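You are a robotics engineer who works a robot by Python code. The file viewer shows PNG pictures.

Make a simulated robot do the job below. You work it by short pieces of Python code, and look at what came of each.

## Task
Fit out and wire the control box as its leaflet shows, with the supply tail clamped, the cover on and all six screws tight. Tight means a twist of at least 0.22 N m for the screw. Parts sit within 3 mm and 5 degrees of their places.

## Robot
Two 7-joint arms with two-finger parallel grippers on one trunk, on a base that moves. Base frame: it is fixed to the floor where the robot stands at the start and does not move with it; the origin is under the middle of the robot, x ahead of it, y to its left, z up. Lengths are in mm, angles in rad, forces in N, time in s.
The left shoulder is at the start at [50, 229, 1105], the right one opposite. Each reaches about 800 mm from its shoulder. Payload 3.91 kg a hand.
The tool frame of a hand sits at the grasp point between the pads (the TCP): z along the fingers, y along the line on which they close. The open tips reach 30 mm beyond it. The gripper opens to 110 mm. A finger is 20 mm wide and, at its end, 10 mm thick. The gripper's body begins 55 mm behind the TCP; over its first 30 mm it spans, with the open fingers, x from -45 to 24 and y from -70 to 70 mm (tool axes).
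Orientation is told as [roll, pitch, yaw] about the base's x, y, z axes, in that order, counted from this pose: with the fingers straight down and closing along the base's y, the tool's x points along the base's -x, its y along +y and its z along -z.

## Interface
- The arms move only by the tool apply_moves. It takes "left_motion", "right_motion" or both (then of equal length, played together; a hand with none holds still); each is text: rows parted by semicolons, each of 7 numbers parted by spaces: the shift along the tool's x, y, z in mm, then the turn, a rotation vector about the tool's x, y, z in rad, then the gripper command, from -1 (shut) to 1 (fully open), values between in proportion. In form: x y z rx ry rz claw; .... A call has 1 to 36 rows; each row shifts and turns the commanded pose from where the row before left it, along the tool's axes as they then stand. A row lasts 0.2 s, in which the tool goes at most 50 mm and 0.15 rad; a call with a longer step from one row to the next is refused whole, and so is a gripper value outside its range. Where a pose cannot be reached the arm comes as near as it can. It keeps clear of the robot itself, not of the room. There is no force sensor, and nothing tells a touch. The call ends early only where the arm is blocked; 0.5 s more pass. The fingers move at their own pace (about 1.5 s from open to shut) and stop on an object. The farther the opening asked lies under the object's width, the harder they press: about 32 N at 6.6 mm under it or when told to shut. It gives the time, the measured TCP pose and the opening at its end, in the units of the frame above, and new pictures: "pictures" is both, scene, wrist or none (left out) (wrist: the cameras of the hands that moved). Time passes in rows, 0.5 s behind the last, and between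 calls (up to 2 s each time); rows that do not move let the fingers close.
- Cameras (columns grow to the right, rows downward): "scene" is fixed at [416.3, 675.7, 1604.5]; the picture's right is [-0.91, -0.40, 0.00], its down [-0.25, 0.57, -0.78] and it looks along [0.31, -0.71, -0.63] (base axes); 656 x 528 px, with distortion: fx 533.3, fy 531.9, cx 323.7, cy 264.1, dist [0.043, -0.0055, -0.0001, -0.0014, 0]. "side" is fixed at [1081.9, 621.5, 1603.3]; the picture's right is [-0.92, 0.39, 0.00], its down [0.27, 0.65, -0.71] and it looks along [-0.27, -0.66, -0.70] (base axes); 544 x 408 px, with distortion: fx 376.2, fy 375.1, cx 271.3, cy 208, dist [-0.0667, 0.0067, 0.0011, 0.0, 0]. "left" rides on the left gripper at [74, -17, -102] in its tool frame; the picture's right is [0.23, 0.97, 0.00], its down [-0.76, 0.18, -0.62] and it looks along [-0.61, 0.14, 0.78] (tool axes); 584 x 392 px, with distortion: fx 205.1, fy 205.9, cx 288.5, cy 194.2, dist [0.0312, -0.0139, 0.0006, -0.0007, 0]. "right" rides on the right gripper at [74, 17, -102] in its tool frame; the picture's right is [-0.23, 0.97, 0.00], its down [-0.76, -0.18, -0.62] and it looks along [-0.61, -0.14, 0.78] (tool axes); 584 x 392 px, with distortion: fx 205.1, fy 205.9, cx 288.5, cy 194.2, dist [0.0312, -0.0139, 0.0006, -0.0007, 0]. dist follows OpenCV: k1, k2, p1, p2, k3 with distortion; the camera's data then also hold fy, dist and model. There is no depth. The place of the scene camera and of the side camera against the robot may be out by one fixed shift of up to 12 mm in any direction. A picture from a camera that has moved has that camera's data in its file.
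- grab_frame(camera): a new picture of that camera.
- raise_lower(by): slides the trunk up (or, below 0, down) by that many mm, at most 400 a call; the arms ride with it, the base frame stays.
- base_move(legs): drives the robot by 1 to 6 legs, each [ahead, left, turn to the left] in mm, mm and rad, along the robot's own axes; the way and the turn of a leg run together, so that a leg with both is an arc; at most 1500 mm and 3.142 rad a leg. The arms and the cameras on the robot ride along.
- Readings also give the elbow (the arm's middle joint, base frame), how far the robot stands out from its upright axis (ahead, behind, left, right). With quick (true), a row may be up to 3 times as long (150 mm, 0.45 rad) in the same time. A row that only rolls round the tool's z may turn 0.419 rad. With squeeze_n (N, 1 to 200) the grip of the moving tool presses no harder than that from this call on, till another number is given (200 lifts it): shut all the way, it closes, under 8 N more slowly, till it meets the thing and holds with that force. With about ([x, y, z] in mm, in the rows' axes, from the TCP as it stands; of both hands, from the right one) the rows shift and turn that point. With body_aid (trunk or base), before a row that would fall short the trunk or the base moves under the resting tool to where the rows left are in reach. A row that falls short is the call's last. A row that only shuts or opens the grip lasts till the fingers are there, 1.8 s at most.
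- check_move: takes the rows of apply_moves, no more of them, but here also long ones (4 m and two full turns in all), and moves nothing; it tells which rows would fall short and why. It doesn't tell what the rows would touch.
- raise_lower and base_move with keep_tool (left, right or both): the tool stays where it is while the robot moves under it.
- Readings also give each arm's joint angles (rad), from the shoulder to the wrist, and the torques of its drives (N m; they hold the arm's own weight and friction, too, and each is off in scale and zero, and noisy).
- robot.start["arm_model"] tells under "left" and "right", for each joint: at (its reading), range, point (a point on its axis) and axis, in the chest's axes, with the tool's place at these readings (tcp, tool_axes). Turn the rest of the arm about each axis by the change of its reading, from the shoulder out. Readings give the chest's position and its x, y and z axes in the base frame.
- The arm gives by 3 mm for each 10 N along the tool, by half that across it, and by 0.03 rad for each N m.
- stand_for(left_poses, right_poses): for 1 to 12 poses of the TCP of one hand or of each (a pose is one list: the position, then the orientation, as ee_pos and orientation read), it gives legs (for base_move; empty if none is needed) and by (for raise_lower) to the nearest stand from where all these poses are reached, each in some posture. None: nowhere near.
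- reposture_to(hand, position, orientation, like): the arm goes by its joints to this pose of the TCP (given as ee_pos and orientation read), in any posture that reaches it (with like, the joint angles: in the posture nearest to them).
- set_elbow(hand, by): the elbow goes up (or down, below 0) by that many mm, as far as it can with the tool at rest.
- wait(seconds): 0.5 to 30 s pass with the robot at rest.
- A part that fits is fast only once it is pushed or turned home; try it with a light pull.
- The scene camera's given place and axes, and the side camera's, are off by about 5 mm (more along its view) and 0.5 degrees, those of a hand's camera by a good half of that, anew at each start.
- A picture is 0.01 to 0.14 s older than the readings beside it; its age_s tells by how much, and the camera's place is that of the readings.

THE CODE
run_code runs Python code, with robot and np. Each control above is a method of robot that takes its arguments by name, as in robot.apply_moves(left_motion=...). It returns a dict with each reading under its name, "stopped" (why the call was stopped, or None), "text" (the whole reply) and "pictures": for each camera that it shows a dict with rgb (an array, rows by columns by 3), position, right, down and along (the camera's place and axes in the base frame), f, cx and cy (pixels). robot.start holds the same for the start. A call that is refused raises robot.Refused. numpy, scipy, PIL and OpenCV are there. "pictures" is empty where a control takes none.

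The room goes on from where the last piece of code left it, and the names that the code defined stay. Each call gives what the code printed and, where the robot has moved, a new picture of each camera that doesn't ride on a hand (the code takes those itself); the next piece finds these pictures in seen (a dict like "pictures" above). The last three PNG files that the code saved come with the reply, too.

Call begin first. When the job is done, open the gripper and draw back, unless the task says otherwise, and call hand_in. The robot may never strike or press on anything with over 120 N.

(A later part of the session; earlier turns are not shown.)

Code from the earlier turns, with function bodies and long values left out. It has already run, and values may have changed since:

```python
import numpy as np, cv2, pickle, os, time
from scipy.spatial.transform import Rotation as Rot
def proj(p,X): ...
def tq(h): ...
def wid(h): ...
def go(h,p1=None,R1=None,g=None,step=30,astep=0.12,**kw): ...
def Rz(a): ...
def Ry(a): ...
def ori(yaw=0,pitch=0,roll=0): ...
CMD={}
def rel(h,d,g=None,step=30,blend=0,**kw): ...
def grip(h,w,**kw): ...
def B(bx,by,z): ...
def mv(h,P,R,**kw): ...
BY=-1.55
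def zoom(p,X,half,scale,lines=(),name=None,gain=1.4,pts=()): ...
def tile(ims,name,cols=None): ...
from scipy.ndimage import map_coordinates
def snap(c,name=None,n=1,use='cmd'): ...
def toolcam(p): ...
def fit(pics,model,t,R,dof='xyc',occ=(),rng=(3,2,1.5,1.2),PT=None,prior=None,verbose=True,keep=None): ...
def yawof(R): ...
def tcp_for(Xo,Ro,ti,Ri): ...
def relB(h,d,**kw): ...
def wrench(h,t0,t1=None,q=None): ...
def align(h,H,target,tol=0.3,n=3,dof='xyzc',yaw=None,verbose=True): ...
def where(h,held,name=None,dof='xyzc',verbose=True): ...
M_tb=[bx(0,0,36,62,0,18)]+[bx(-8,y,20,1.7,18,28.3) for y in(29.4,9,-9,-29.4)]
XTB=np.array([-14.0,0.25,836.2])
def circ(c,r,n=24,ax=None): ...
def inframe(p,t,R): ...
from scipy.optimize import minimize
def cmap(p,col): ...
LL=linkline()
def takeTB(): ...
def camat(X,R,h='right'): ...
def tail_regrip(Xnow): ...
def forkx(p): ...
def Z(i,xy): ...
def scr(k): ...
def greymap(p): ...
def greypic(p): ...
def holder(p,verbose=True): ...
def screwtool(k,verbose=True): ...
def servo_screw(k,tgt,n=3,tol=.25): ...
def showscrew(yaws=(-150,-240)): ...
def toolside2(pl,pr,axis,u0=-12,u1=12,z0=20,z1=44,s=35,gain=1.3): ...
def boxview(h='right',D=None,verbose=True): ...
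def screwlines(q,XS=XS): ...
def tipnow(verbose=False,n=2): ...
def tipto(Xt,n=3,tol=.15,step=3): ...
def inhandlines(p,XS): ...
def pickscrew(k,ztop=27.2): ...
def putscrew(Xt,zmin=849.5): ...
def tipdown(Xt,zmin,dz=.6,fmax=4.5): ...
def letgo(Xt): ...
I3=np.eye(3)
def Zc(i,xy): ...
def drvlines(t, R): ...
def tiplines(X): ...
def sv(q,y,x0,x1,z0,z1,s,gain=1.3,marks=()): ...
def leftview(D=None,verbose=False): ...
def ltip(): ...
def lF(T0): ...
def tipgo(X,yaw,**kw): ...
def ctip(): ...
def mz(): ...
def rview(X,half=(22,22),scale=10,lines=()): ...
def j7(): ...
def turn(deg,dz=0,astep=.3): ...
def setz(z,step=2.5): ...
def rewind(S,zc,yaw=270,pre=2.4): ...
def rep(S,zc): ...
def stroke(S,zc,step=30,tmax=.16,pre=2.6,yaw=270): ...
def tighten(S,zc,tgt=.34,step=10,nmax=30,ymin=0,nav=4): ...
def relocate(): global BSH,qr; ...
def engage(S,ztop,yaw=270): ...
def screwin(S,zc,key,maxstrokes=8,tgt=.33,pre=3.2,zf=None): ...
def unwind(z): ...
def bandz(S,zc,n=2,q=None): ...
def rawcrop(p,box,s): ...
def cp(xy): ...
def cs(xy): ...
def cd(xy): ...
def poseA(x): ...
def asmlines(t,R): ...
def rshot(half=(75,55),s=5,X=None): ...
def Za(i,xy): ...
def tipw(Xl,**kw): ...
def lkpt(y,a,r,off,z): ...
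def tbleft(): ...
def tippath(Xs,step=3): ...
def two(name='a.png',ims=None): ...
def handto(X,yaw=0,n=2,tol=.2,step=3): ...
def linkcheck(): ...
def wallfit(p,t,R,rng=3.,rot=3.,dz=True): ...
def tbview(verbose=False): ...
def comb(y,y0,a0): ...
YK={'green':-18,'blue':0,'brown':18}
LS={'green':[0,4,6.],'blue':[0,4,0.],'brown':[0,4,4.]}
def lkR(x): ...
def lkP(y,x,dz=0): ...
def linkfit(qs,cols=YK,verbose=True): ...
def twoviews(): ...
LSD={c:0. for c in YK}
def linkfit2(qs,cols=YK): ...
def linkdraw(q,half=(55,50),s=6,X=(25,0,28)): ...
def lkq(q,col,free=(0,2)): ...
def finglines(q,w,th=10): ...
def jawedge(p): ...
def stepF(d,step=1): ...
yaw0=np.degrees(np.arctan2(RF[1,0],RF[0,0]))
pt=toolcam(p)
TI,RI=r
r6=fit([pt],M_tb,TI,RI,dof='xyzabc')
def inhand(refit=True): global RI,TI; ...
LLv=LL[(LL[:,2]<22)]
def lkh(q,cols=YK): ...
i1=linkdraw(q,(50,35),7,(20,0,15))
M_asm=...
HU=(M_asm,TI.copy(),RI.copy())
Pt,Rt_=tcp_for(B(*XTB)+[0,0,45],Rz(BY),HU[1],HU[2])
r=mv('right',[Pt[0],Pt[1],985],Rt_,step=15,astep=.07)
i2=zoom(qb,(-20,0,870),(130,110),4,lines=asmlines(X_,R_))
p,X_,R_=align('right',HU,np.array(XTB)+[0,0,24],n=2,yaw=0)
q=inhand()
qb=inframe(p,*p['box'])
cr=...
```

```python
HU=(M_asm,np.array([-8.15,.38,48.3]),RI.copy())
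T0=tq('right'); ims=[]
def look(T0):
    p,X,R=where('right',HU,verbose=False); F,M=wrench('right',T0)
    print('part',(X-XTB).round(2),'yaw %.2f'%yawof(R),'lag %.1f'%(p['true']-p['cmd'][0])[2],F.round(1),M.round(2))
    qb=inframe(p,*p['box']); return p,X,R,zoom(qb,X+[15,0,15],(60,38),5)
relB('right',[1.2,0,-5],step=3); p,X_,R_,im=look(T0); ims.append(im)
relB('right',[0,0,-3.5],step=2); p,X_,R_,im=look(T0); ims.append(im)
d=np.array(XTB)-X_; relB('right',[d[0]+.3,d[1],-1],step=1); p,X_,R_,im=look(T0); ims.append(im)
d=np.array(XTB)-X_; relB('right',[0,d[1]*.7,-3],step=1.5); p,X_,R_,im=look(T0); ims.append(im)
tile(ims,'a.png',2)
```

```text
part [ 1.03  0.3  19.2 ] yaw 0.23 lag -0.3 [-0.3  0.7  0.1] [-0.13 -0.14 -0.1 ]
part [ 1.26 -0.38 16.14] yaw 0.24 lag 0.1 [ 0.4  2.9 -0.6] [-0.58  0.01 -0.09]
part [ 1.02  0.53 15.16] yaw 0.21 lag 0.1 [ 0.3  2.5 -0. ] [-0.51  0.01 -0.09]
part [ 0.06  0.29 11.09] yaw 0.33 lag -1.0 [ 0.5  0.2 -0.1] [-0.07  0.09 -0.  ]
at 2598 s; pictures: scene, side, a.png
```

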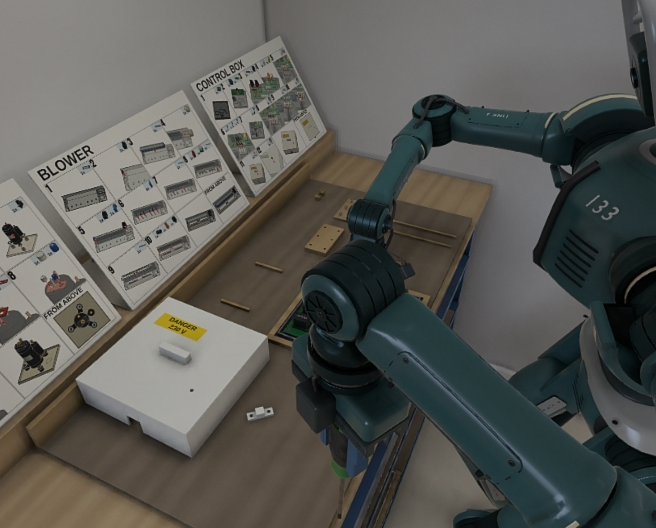

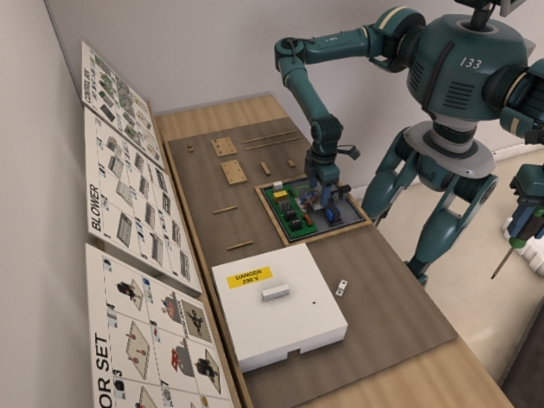

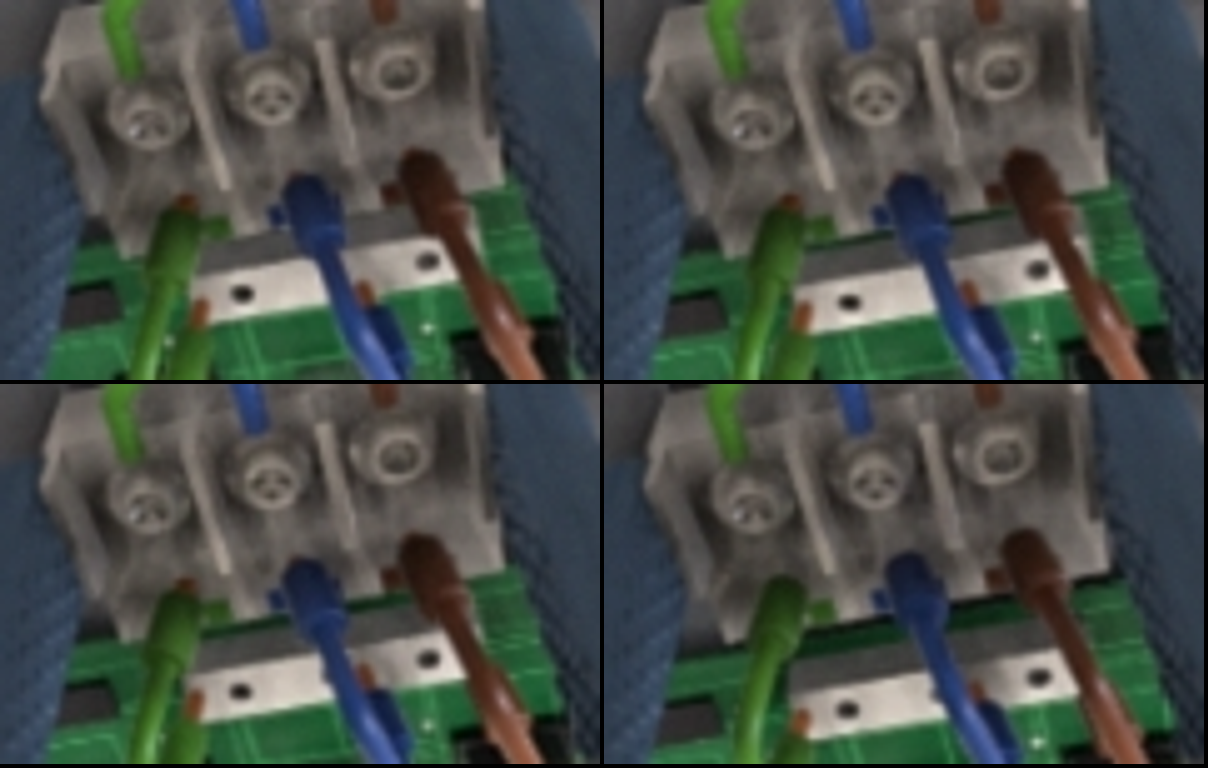

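```python
ims=[]
for dz in(3,2.5,2,1.5):
    d=np.array(XTB)-X_; relB('right',[d[0]*.6,d[1]*.6,-dz],step=1.5); p,X_,R_,im=look(T0); ims.append(im)
    if X_[2]-XTB[2]<2.3: break
tile(ims,'a.png',2)
```

```text
part [ 0.5  -0.05  9.19] yaw 0.27 lag 0.1 [ 0.3  2.5 -0.5] [-0.51  0.01 -0.01]
part [-0.26 -0.23  6.83] yaw 0.30 lag 0.3 [ 0.5  2.6 -0.8] [-0.52  0.07  0.01]
part [ 0.04 -0.14  4.82] yaw 0.33 lag 0.3 [ 0.4  2.5 -0.8] [-0.5   0.02 -0.02]
part [-0.2  0.5  2.9] yaw 0.33 lag -0.1 [ 0.3  0.2 -0.2] [-0.03  0.07  0.02]
at 2601 s; pictures: scene, side, a.png
```

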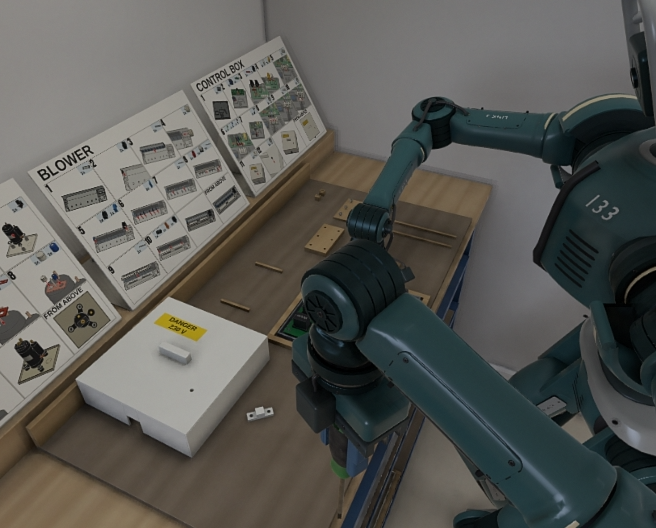

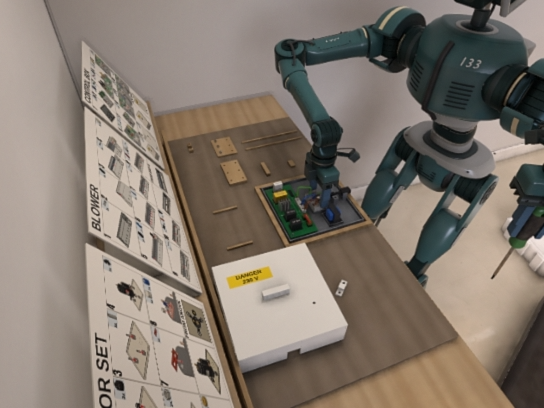

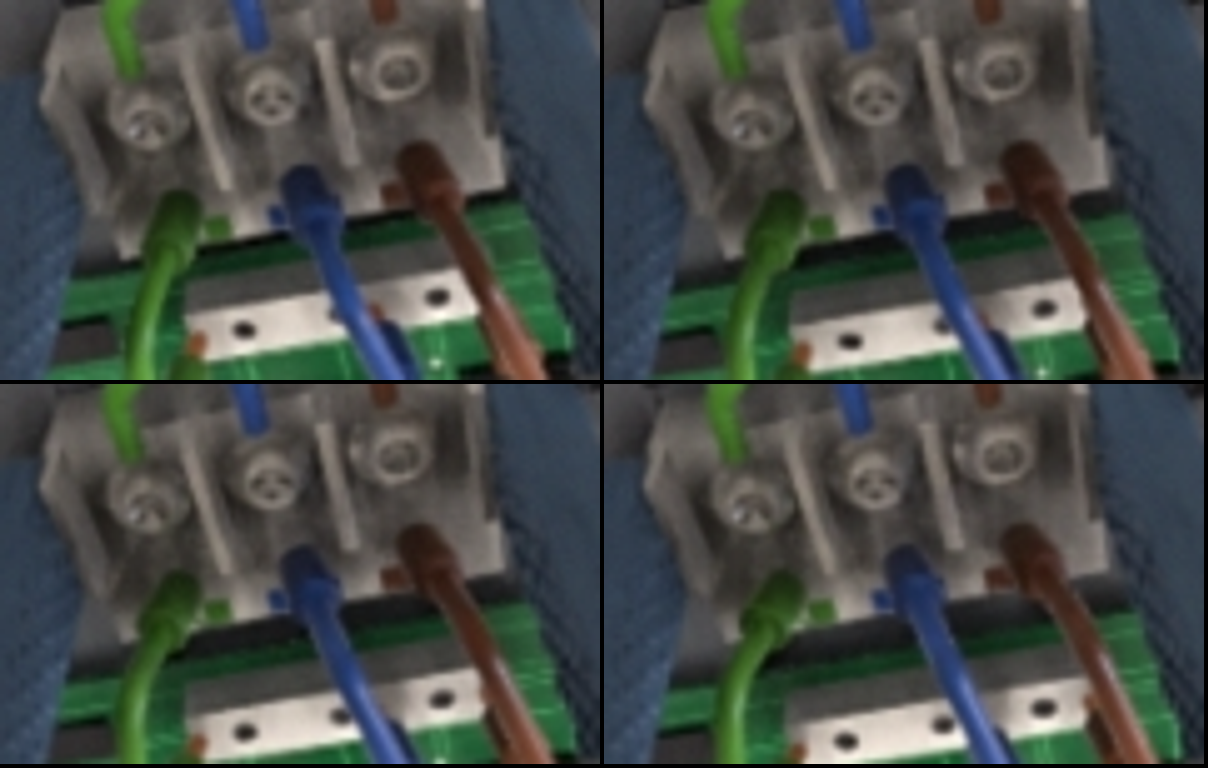

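```python
relB('right',[0,-.2,-1.3],step=1); p,X_,R_,im=look(T0)
grip('right',68); robot.wait(seconds=.5); print(wid('right'))
rel('right',[0,0,32],step=5)
go('right',B(30,-8,925),Rz(BY)@ori(0),step=10,g=None)
qb=boxview('right'); print(qb['tcp'])
im=zoom(qb,(10,0,862),(70,60),8,lines=asmlines(np.array(XTB),I3)[:6]+cr,name='a.png')
```

```text
part [-0.13  0.41  2.32] yaw 0.34 lag 0.6 [ 0.6  2.4 -0.8] [-0.45  0.09 -0.04]
67.7
pnp 6 marks, shift [-0.32 -0.7  -0.63 -0.    0.02 -0.03] max res 0.2 []
[ 30.51024876  -7.6813029  925.85218412]
at 2606 s; pictures: scene, side, a.png
```

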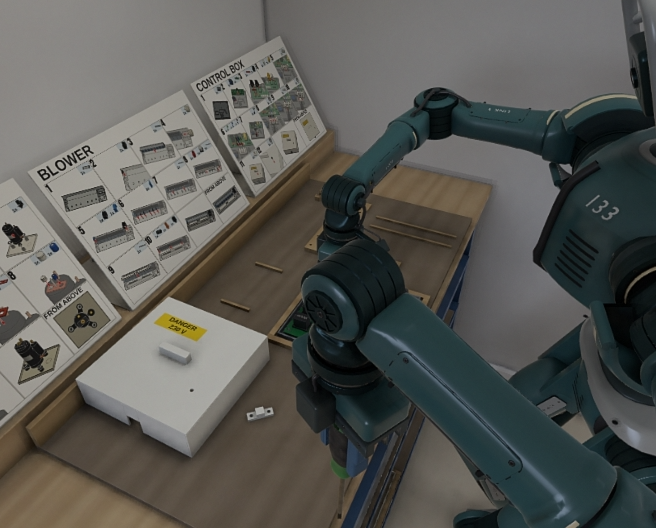

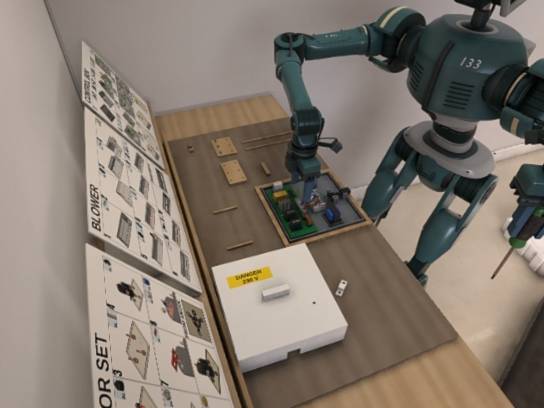

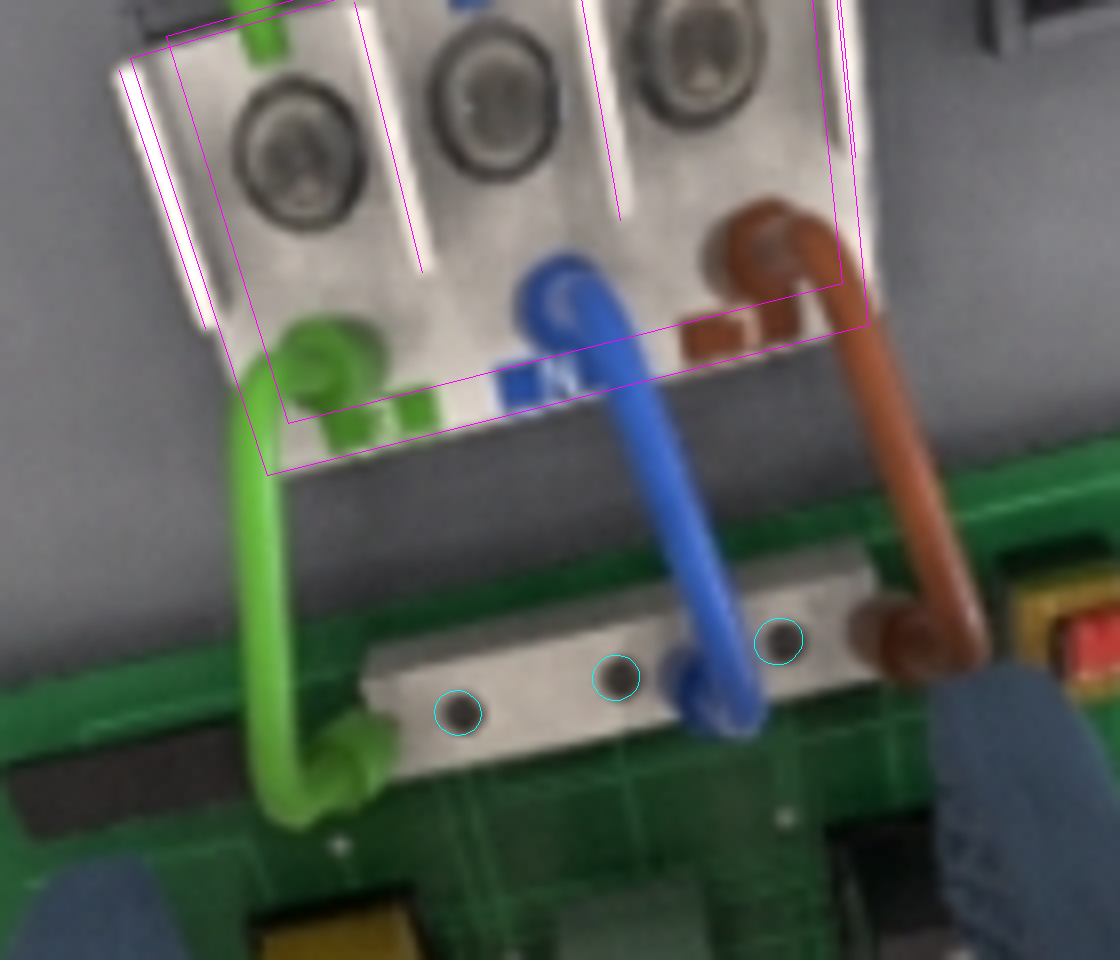

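```python
def tbq(verbose=False):
    qb=boxview('right',verbose=verbose); q=inframe(qb,np.array(XTB),I3); q['tcp']=qb['tcp']-XTB; q['Rt']=qb['Rt']; q['lag']=qb['lag']; return q
q=inframe(qb,np.array(XTB),I3)
def lkb(qs,cols=YK,inits=None):
    out={}
    for col in cols:
        best=None
        for x0 in ([np.r_[LS[col],LSD[col]]]+(inits or [])):
            x=np.array(x0,float)
            for b in(2.5,1.):
                Ms=[cv2.GaussianBlur(cmap2(v,col),(0,0),b) for v in qs]
                def f(y):
                    t,R=lkP(YK[col],y[:3],y[3]); X=LL@R.T+t
                    return -np.mean([map_coordinates(M,proj(v,X)[:,::-1].T,order=1).mean() for v,M in zip(qs,Ms)])+2e-5*(y[:3]**2).sum()+4e-3*(y[3]-1)**2
                r=minimize(f,x,method='Powell',options=dict(xtol=1e-2,ftol=1e-6)); x=r.x
            if best is None or r.fun<best[0]: best=(r.fun,x.copy())
        x=best[1]; LS[col]=x[:3]; LSD[col]=x[3]; t,R=lkP(YK[col],x[:3],x[3]); e=t+R@[18.5,0,-8]-[47,YK[col],10]; out[col]=e
        print('  ',col,'lean/pitch/swing/dz',x.round(1),'pin',e.round(1),'far top',(t+R@[16,0,27]).round(1),'sc %.2f'%-best[0])
    return out
def cmap2(p,col):
    if col!='green': return cmap(p,col)
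    a=p['rgb'].astype(np.float32)+8; s=a.sum(2); r,g,b=a[...,0]/s,a[...,1]/s,a[...,2]/s
    return (np.clip((g-r-.06)/.08,0,1)*np.clip((r-b-.02)/.06,0,1)).astype(np.float32)
for c in YK: LS[c][1]=-9; LSD[c]=1
lkb([q],inits=[[10,-9,-14,1],[-10,-9,14,1]]); tile([linkdraw(q,(70,55),7)],'a.png')
```

```text
green lean/pitch/swing/dz [ 12.6  -8.4 -14.1   1.7] pin [-0.7 -8.2  7.2] far top [ 37.2 -31.8  50.7] sc 0.94
   blue lean/pitch/swing/dz [-10.8  -3.   13.1   0.4] pin [-0.6  7.7  2.4] far top [40.7 13.1 46.6] sc 0.79
   brown lean/pitch/swing/dz [-13.   -9.3  14.1   1.6] pin [-0.8  8.2  7.7] far top [36.6 31.9 50.9] sc 0.70
at 2606 s; pictures: a.png
```

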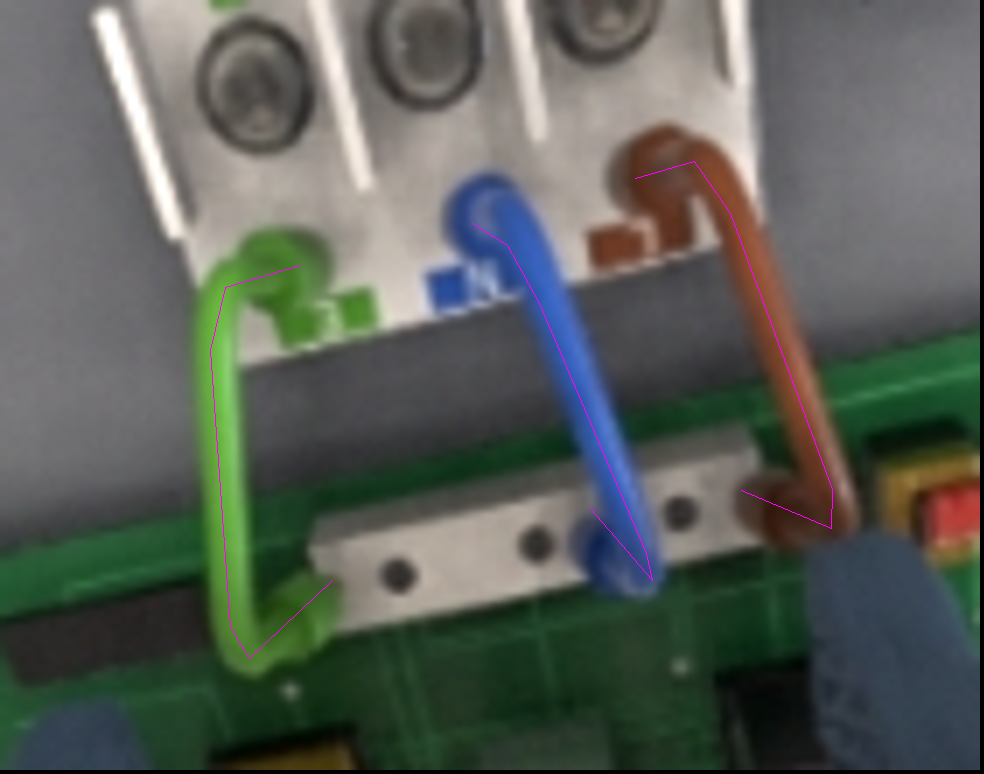

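```python
grip('right',76,squeeze_n=200)
def handb(X,yaw=0,n=2,tol=.3,step=3):
    for i in range(n+1):
        q=tbq(); d=np.array(X,float)-q['tcp']; ey=yaw-yawof(q['Rt']@ori(0).T)
        if i==n or (abs(d[1])<tol and abs(d[0])<1 and abs(d[2])<1 and abs(ey)<.5): break
        P,Rc=CMD['right']; go('right',P+Rz(BY)@d*(1 if i==0 else .8),Rz(ey)@Rc if abs(ey)>.3 else Rc,step=step,blend=0)
    print('hand',q['tcp'].round(2),'yaw %.2f'%(yaw-ey),'w',wid('right')); return q
q=handb([45,0,84],n=1,step=8); T0=tq('right')
rel('right',[0,0,-23],step=4); q=handb([45,0,61],n=1); print(wrench('right',T0)[0].round(1)); lkb([q]); ims=[linkdraw(q,(60,42),5,(32,0,25))]
for w in(68,63,58):
    grip('right',w); q=tbq(); print(wid('right')); lkb([q]); ims.append(linkdraw(q,(60,42),5,(32,0,25)))
tile(ims,'a.png',2)
```

```text
hand [45.75 -0.21 84.08] yaw 0.11 w 76.4
hand [45.08  0.31 60.95] yaw 0.04 w 76.4
[-0.5 -2.1  0.3]
   green lean/pitch/swing/dz [ 13.   -9.2 -13.1   2. ] pin [-0.6 -7.6  8. ] far top [ 36.9 -31.4  51.3] sc 0.95
   blue lean/pitch/swing/dz [-11.6  -7.2  11.5   0.7] pin [-0.4  6.6  5.4] far top [38.5 12.2 49.1] sc 0.86
   brown lean/pitch/swing/dz [-11.8  -6.6  15.6   2. ] pin [-1.   9.2  6.4] far top [37.9 32.4 50.1] sc 0.79
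67.5
   green lean/pitch/swing/dz [ 12.9  -9.2 -13.6   1.9] pin [-0.7 -7.9  8. ] far top [ 36.8 -31.6  51.3] sc 0.95
   blue lean/pitch/swing/dz [-11.5  -6.9  11.5   0.8] pin [-0.4  6.7  5.4] far top [38.7 12.1 49.1] sc 0.86
   brown lean/pitch/swing/dz [-11.3  -5.1  16.2   1.6] pin [-1.   9.6  5. ] far top [38.7 32.6 49. ] sc 0.78
63.5
   green lean/pitch/swing/dz [  9.7  -9.5 -12.6   2.2] pin [-0.6 -7.5  8.4] far top [ 37.1 -29.4  52. ] sc 0.94
   blue lean/pitch/swing/dz [-11.4  -7.1  11.3   0.7] pin [-0.4  6.5  5.4] far top [38.7 12.  49.2] sc 0.85
   brown lean/pitch/swing/dz [-8.5 -3.8 14.6  1.1] pin [-0.9  8.8  3.6] far top [40.2 30.6 47.9] sc 0.76
57.6
   green lean/pitch/swing/dz [ 4.7 -9.9 -9.7  2.3] pin [-0.3 -6.   8.7] far top [ 37.8 -25.4  52.7] sc 0.93
   blue lean/pitch/swing/dz [-11.3  -6.2  11.4   0.7] pin [-0.4  6.6  4.7] far top [39.2 12.1 48.6] sc 0.84
   brown lean/pitch/swing/dz [-3.  -0.1 10.2  0.1] pin [-0.5  6.3  0.2] far top [43.6 25.7 45.1] sc 0.78
at 2612 s; pictures: scene, side, a.png
```

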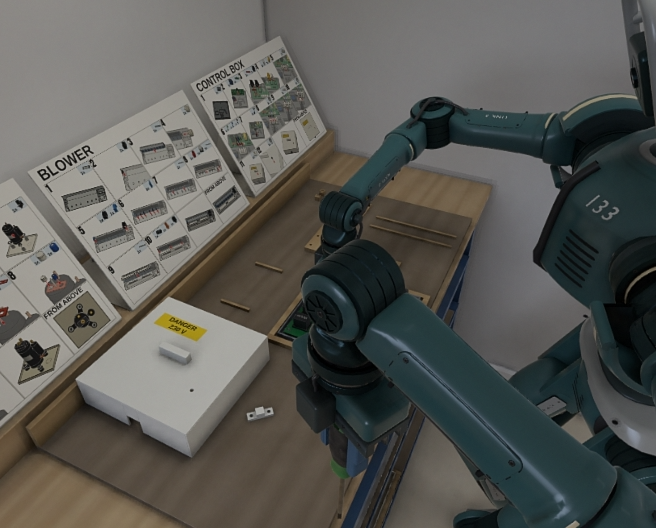

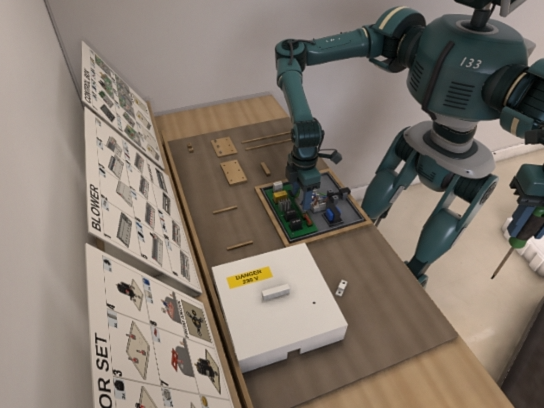

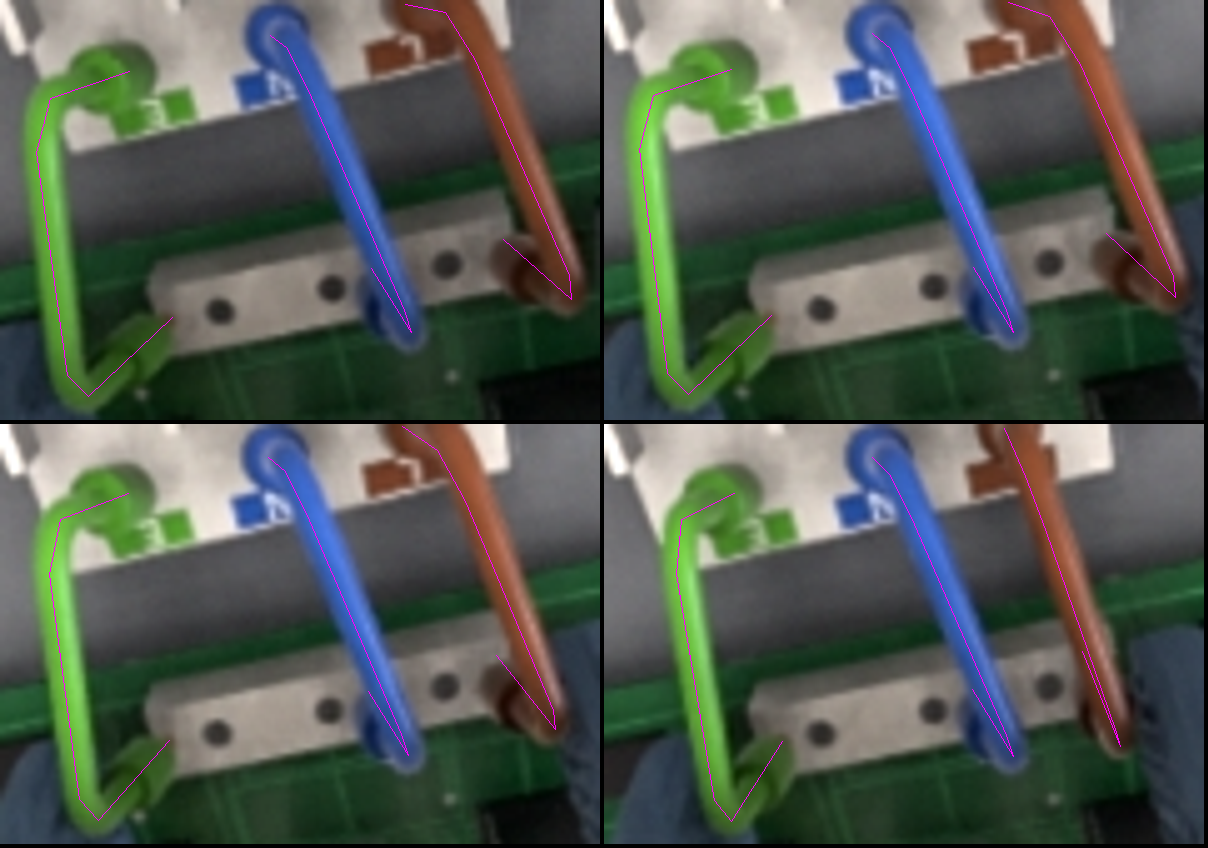

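```python
ims=[]
for w in(53.5,49.5,45.5,42):
    LS['brown'][1]=-8; LSD['brown']=1.5
    grip('right',w); q=tbq(); print(wid('right')); lkb([q]); ims.append(zoom(q,(32,0,25),(60,42),5))
tile(ims,'a.png',2)
```

```text
53.3
   green lean/pitch/swing/dz [ -0.7 -11.   -8.4   2.5] pin [-0.3 -5.5  9.6] far top [ 37.7 -21.7  53.5] sc 0.91
   blue lean/pitch/swing/dz [-11.2  -6.2  11.4   0.6] pin [-0.4  6.6  4.7] far top [39.2 12.  48.5] sc 0.85
   brown lean/pitch/swing/dz [ 2.2 -9.8  5.6  1.2] pin [-0.1  3.8  7.5] far top [38.7 19.6 51.5] sc 0.79
49.7
   green lean/pitch/swing/dz [ -8.7 -10.7  -6.6   1.4] pin [-0.2 -4.8  8.3] far top [ 38.6 -16.6  51.9] sc 0.94
   blue lean/pitch/swing/dz [-11.   -6.3  11.3   0.4] pin [-0.4  6.5  4.6] far top [39.2 11.8 48.5] sc 0.85
   brown lean/pitch/swing/dz [  9.3 -10.5   5.9   1.7] pin [-0.2  4.5  8.6] far top [38.7 16.  52.1] sc 0.77
45.6
   green lean/pitch/swing/dz [ -9.1 -10.8  -4.1   1.3] pin [-0.1 -3.3  8.4] far top [ 38.5 -15.1  51.8] sc 0.92
   blue lean/pitch/swing/dz [-10.4  -8.    8.    0.6] pin [-0.1  4.5  5.8] far top [38.9  9.7 49.6] sc 0.84
   brown lean/pitch/swing/dz [ 9.9 -9.9  2.2  1.7] pin [0.1 2.1 8.2] far top [38.9 13.8 51.7] sc 0.76
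42.7
   green lean/pitch/swing/dz [-1.5 -1.6 -0.3  1.3] pin [ 0.1 -0.3  2.3] far top [ 43.6 -17.3  47.2] sc 0.90
   blue lean/pitch/swing/dz [-10.   -6.7   7.7   0.5] pin [-0.   4.3  4.9] far top [39.7  9.5 48.9] sc 0.85
   brown lean/pitch/swing/dz [0.5 8.6 0.9 0.5] pin [-1.   0.6 -5. ] far top [48.7 18.3 40. ] sc 0.75
at 2614 s; pictures: scene, side, a.png
```

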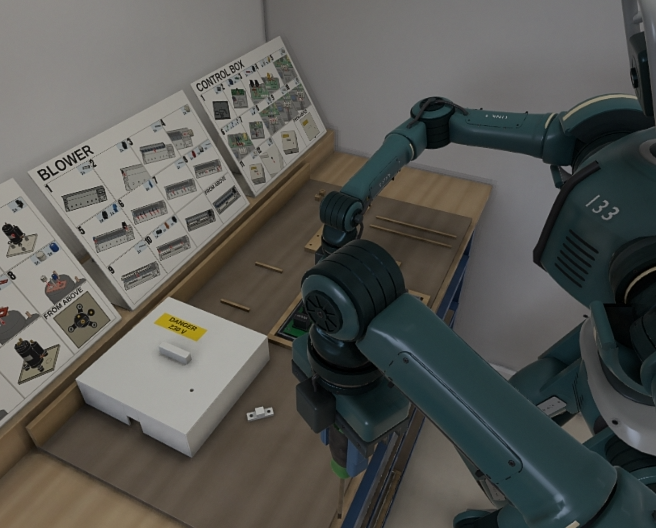

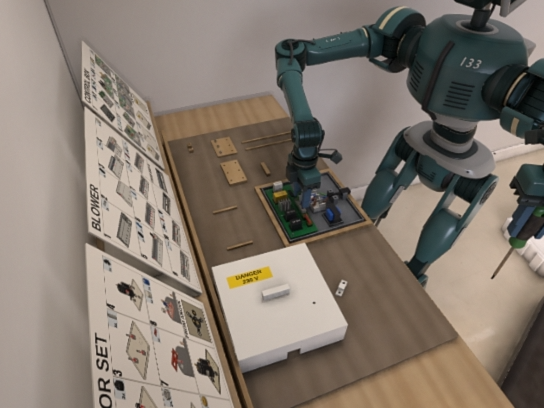

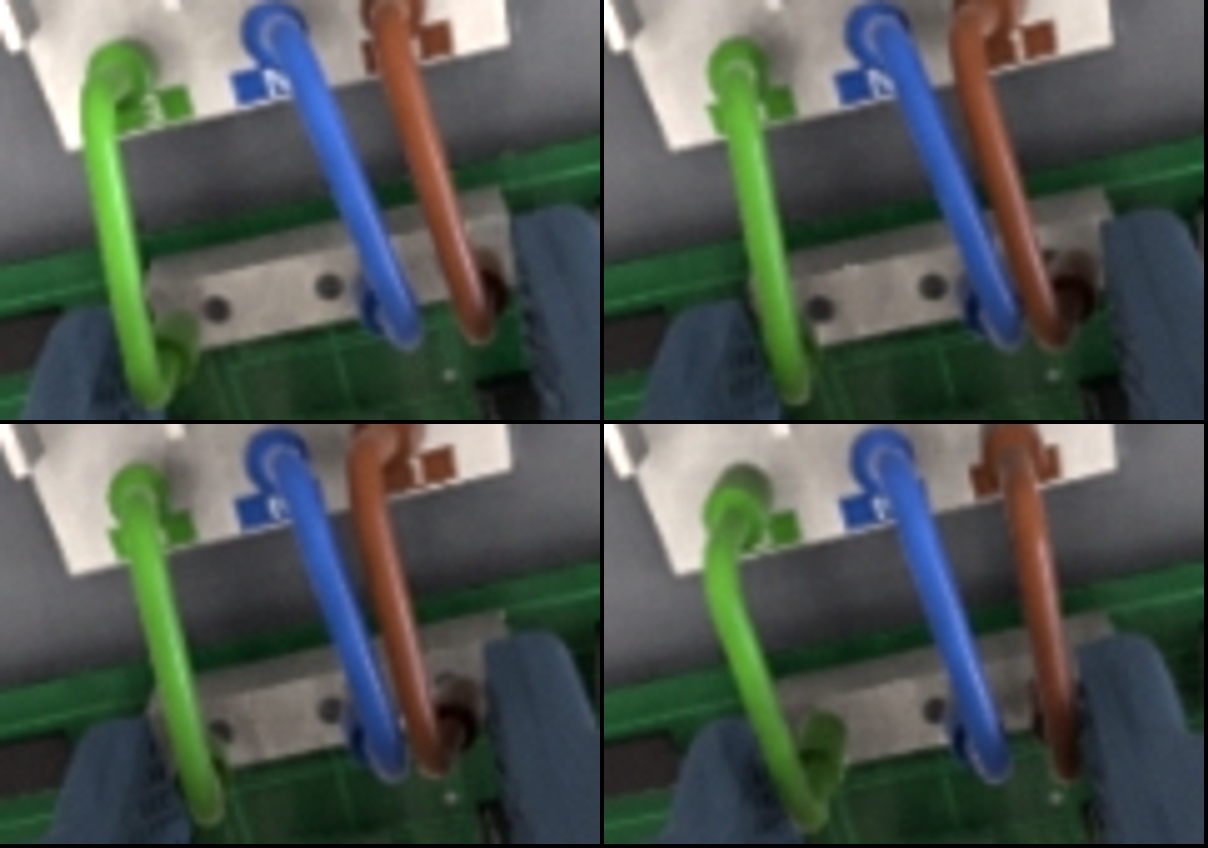

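```python
grip('right',50); rel('right',[0,0,19],step=4)
for c in('green','brown'): LS[c]=np.zeros(3); LSD[c]=0.3
q=handb([41,-8,79],n=1); lkb([q],['blue'])
def stepB(d,step=1.5):
    relB('right',d,step=step); q=tbq(); print(q['tcp'].round(2)); return q
ims=[]
for dy in(-6,-3,-3,-3):
    q=stepB([0,dy,78.7-q['tcp'][2] if abs(78.7-q['tcp'][2])>.8 else 0]); e=lkb([q],['blue'],inits=[[0,-9,5,1],[9,-9,3,1]]); ims.append(zoom(q,(32,0,25),(60,42),5))
tile(ims,'a.png',2)
```

```text
hand [40.9  -7.16 80.3 ] yaw 0.06 w 50.3
   blue lean/pitch/swing/dz [-9.3 -3.4  9.4  0.3] pin [-0.2  5.4  2.5] far top [41.4 10.3 46.8] sc 0.79
[ 40.85 -12.4   79.11]
   blue lean/pitch/swing/dz [-8.7 -3.2 10.7  0.6] pin [-0.4  6.3  2.7] far top [41.3 10.7 47.1] sc 0.78
[ 41.28 -15.91  78.82]
   blue lean/pitch/swing/dz [-6.6 -3.2  9.9  0.3] pin [-0.3  5.9  2.4] far top [41.6  9.1 47. ] sc 0.79
[ 41.52 -18.85  78.64]
   blue lean/pitch/swing/dz [-2.4 -7.7  7.2  0.6] pin [-0.1  4.5  5.5] far top [39.7  5.  49.9] sc 0.84
[ 41.82 -21.72  78.61]
   blue lean/pitch/swing/dz [ 2.2 -8.5  5.2  0.6] pin [0.  3.5 6.1] far top [39.5  1.5 50.3] sc 0.85
at 2620 s; pictures: scene, side, a.png
```

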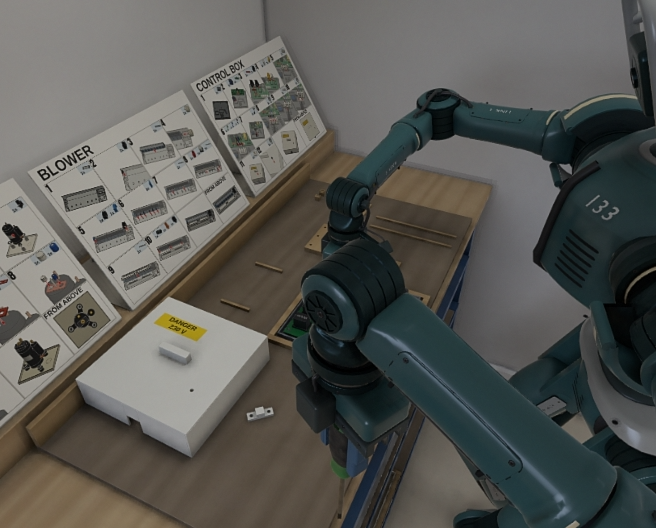

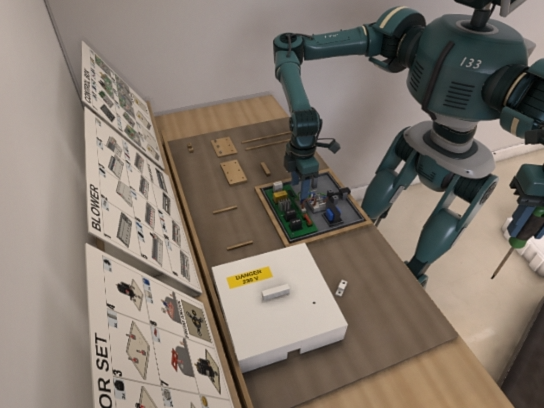

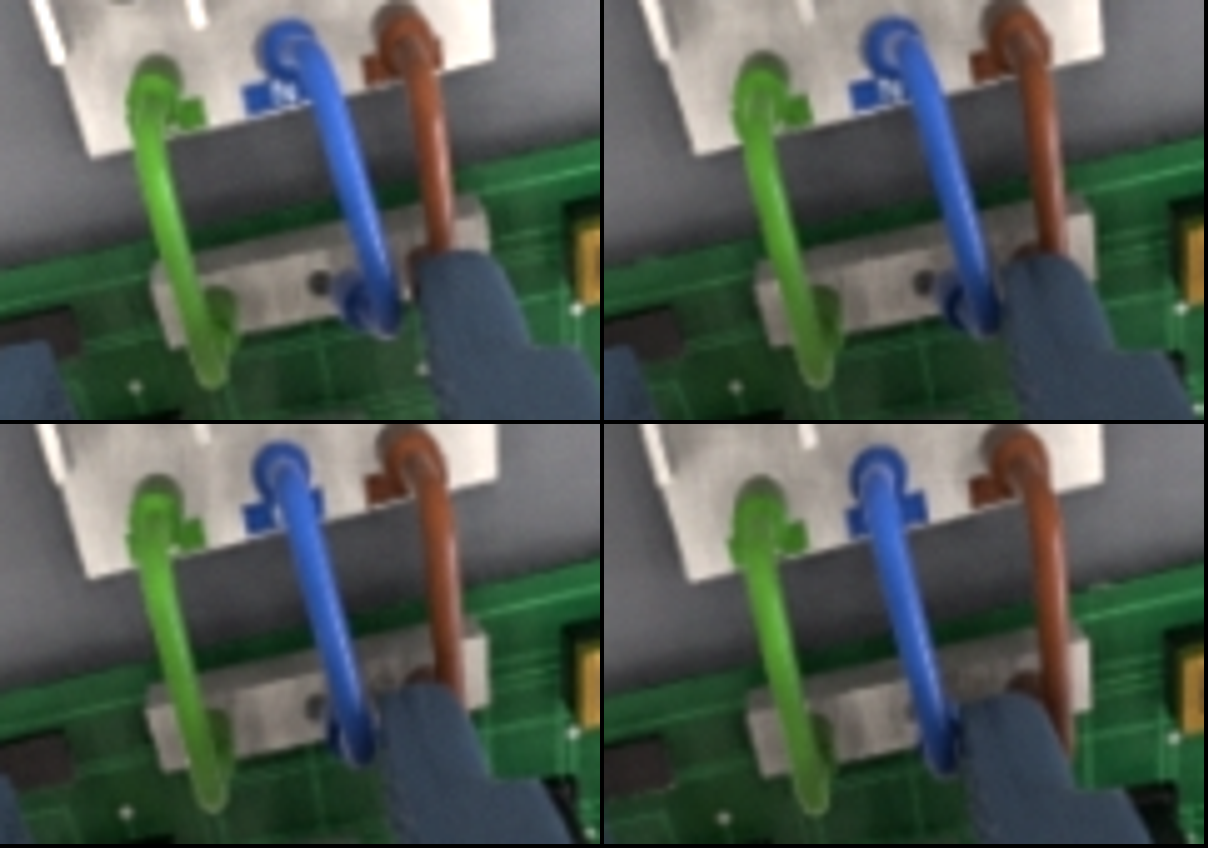

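```python
ims=[]
for i in range(7):
    q=stepB([0,-1.5,0],1); e=lkb([q],['blue'],inits=[[0,0,0,0.3],[9,-9,2,1]])['blue']; ims.append(zoom(q,(32,0,25),(60,42),4))
    if abs(LS['blue'][0])<5 and abs(e[1])<1: break
    if e[1]<-1.5: break
tile(ims,'a.png',4)
```

```text
[ 41.04 -23.66  78.56]
   blue lean/pitch/swing/dz [ 5.3 -9.5  3.3  0.6] pin [0.1 2.5 6.7] far top [39.  -1.2 50.7] sc 0.86
[ 41.21 -25.58  77.91]
   blue lean/pitch/swing/dz [ 8.7 -8.3  1.7  0.9] pin [0.1 1.7 6.4] far top [39.8 -3.8 50.2] sc 0.81
[ 41.39 -26.58  77.57]
   blue lean/pitch/swing/dz [ 9.2 -5.7  0.3  0.7] pin [0.2 0.8 4.4] far top [41.3 -4.8 48.5] sc 0.81
[ 41.2  -28.25  78.39]
   blue lean/pitch/swing/dz [10.  63.3 15.1  0.9] pin [-24.5   4.1 -29.9] far top [52.7  5.9 -2.2] sc 0.66
[ 40.87 -29.81  78.25]
   blue lean/pitch/swing/dz [14.8 68.1 19.2  1.1] pin [-27.7   4.3 -30.6] far top [51.   5.9 -5.7] sc 0.68
[ 40.92 -31.62  78.33]
   blue lean/pitch/swing/dz [16.6 67.5 21.5  1.1] pin [-27.6   4.9 -30.5] far top [51.1  6.6 -5.4] sc 0.66
[ 41.13 -33.08  78.29]
   blue lean/pitch/swing/dz [14.  62.5 19.   0.9] pin [-24.4   5.3 -29.7] far top [52.7  6.8 -1.8] sc 0.65
at 2625 s; pictures: scene, side, a.png
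```

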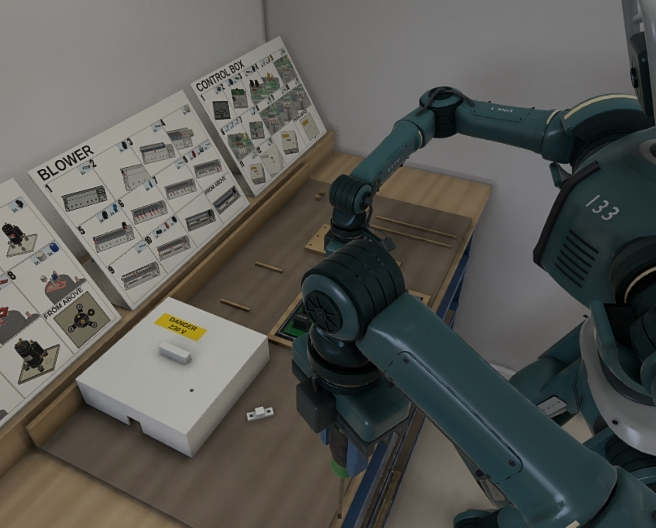

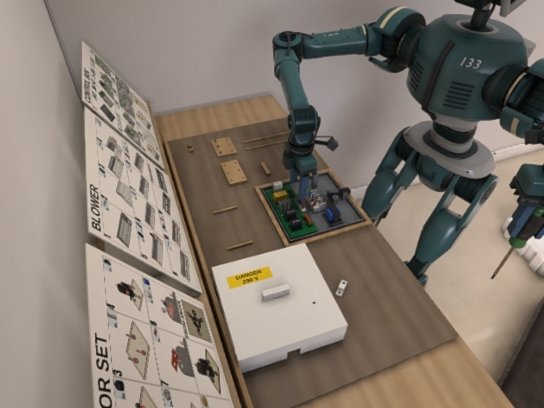

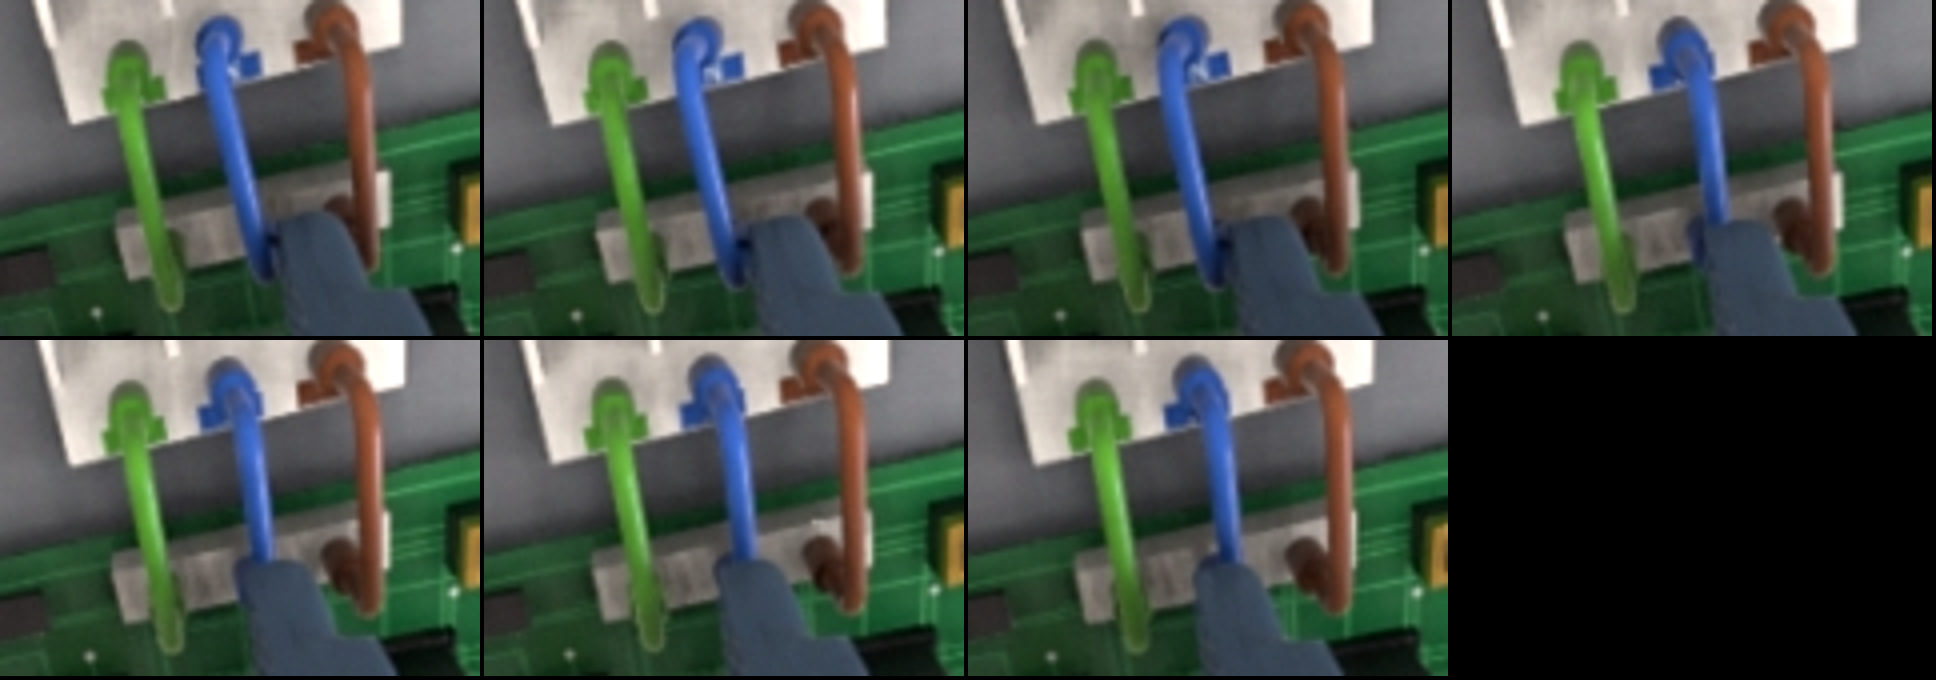

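```python
rel('right',[0,0,14],step=4)
qs=[]
for X in([50,-45,92],[50,10,92]):
    go('right',B(*(np.array(X)+XTB)),Rz(BY)@ori(0),step=10); qs.append(tbq())
for c in YK: LS[c]=np.zeros(3); LSD[c]=.3
lkb(qs); ims=[linkdraw(q,(60,42),5,(25,0,25)) for q in qs]
grip('right',10)
go('right',B(-22,.25,925),Rz(BY)@ori(0),step=10)
def press(X0,fz=12,nmax=9,Rw=None,first=12,lift=14):
    """fingertips (29 beyond TCP) onto box point X0"""
    X0=np.array(X0,float); Rw=Rz(BY)@ori(0) if Rw is None else Rw; Xt=X0+[0,0,29]
    go('right',B(*(Xt+[0,0,first])),Rw,step=8); q=boxview('right',verbose=False); relB('right',Xt+[0,0,2.5]-q['tcp'],step=4)
    for i in range(2):
        q=boxview('right',verbose=False); d=Xt+[0,0,2.5]-q['tcp']
        if np.abs(d[:2]).max()<.5: break
        relB('right',d*[.8,.8,0],step=2)
    T0=tq('right'); out=[]; z0=CMD['right'][0][2]-q['tcp'][2]
    for i in range(nmax):
        rel('right',[0,0,-2 if i==0 else -1.2],step=2); q=boxview('right',verbose=False); lag=q['tcp'][2]-(CMD['right'][0][2]-z0); F=wrench('right',T0)[0]; out.append('%.1f/%.1f/%.1f'%(q['tcp'][2]-Xt[2],lag,F[2]))
        if F[2]<-fz or lag>fz*.33+1.5: break
    print('press',X0,'end',(q['tcp']-Xt).round(2),' '.join(out)); rel('right',[0,0,lift],step=3); return q
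q=press([-22,.25,864.5],14); ims.append(zoom(q,(-10,0,862),(60,42),5)); tile(ims,'a.png',3)
```

```text
green lean/pitch/swing/dz [-0.5 -0.7 -0.3  1.3] pin [ 0.  -0.2  1.7] far top [ 44.1 -17.9  46.7] sc 0.92
   blue lean/pitch/swing/dz [ 0.  -1.5  0.3  1.3] pin [0.1 0.2 2.2] far top [43.7  0.2 47.1] sc 0.78
   brown lean/pitch/swing/dz [ 0.7 -0.2  0.4  1.4] pin [0.  0.3 1.5] far top [44.4 17.8 46.5] sc 0.74
press [-22.     0.25 864.5 ] end [-0.86  0.05  0.18] 0.5/0.2/-0.4 0.2/1.1/-5.0 0.3/2.3/-5.4 0.2/3.5/-12.0 0.2/4.7/-14.7
at 2637 s; pictures: scene, side, a.png
```

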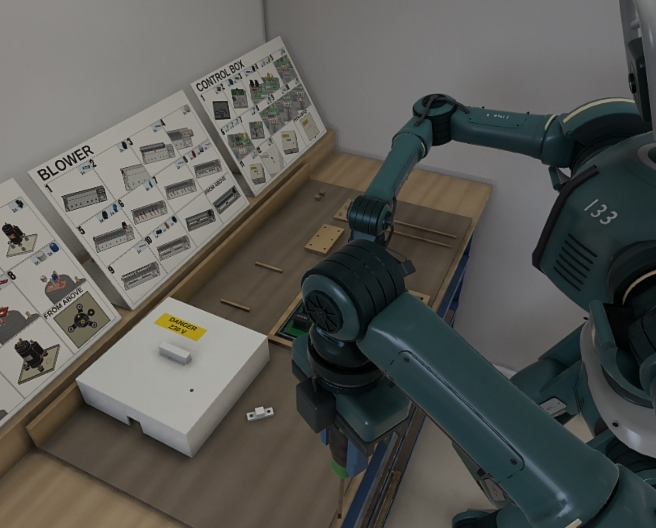

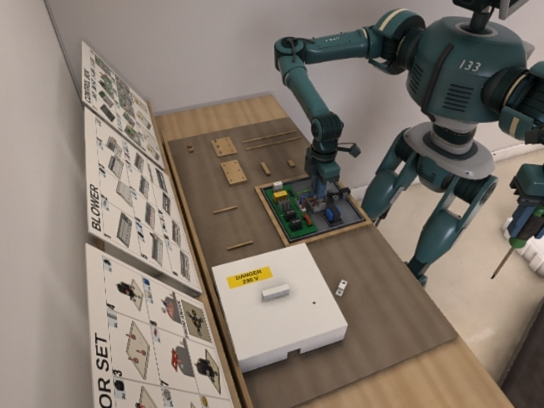

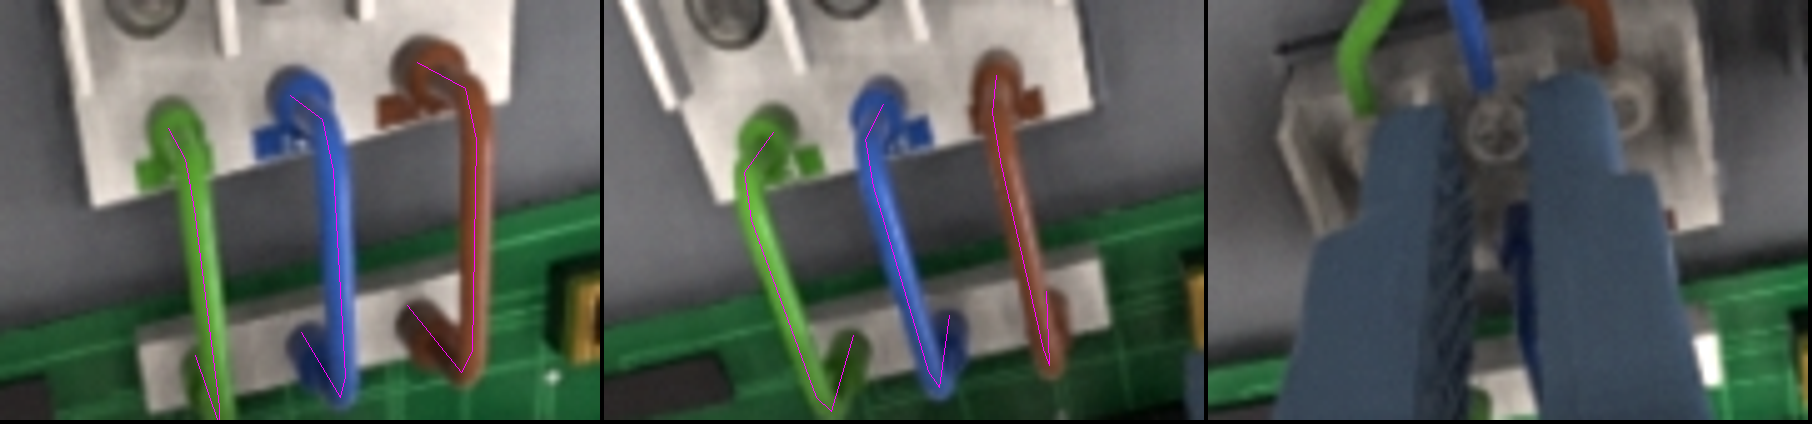

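```python
rel('right',[0,0,20],step=6); grip('right',0,squeeze_n=200); print(wid('right'))
for y in(-17.75,.25,18.25):
    q=press([14.5,y,884.4],10)
```

```text
0.1
press [ 14.5  -17.75 884.4 ] end [ 0.18 -0.01 -0.18] 0.6/0.5/-1.4 0.1/1.2/-6.1 -0.1/2.3/-9.3 -0.1/3.4/-7.4 -0.2/4.5/-13.5
press [ 14.5    0.25 884.4 ] end [-0.84 -0.56  0.16] 1.2/-0.2/0.0 0.8/0.6/-0.6 0.2/1.3/-5.8 0.3/2.5/-5.1 0.2/3.7/-8.8 0.2/4.8/-10.5
press [ 14.5   18.25 884.4 ] end [0.45 0.75 0.25] 1.2/0.4/-0.9 0.6/1.0/-2.0 0.6/2.2/-6.7 0.4/3.2/-9.2 0.3/4.3/-11.6
at 2656 s; pictures: scene, side
```

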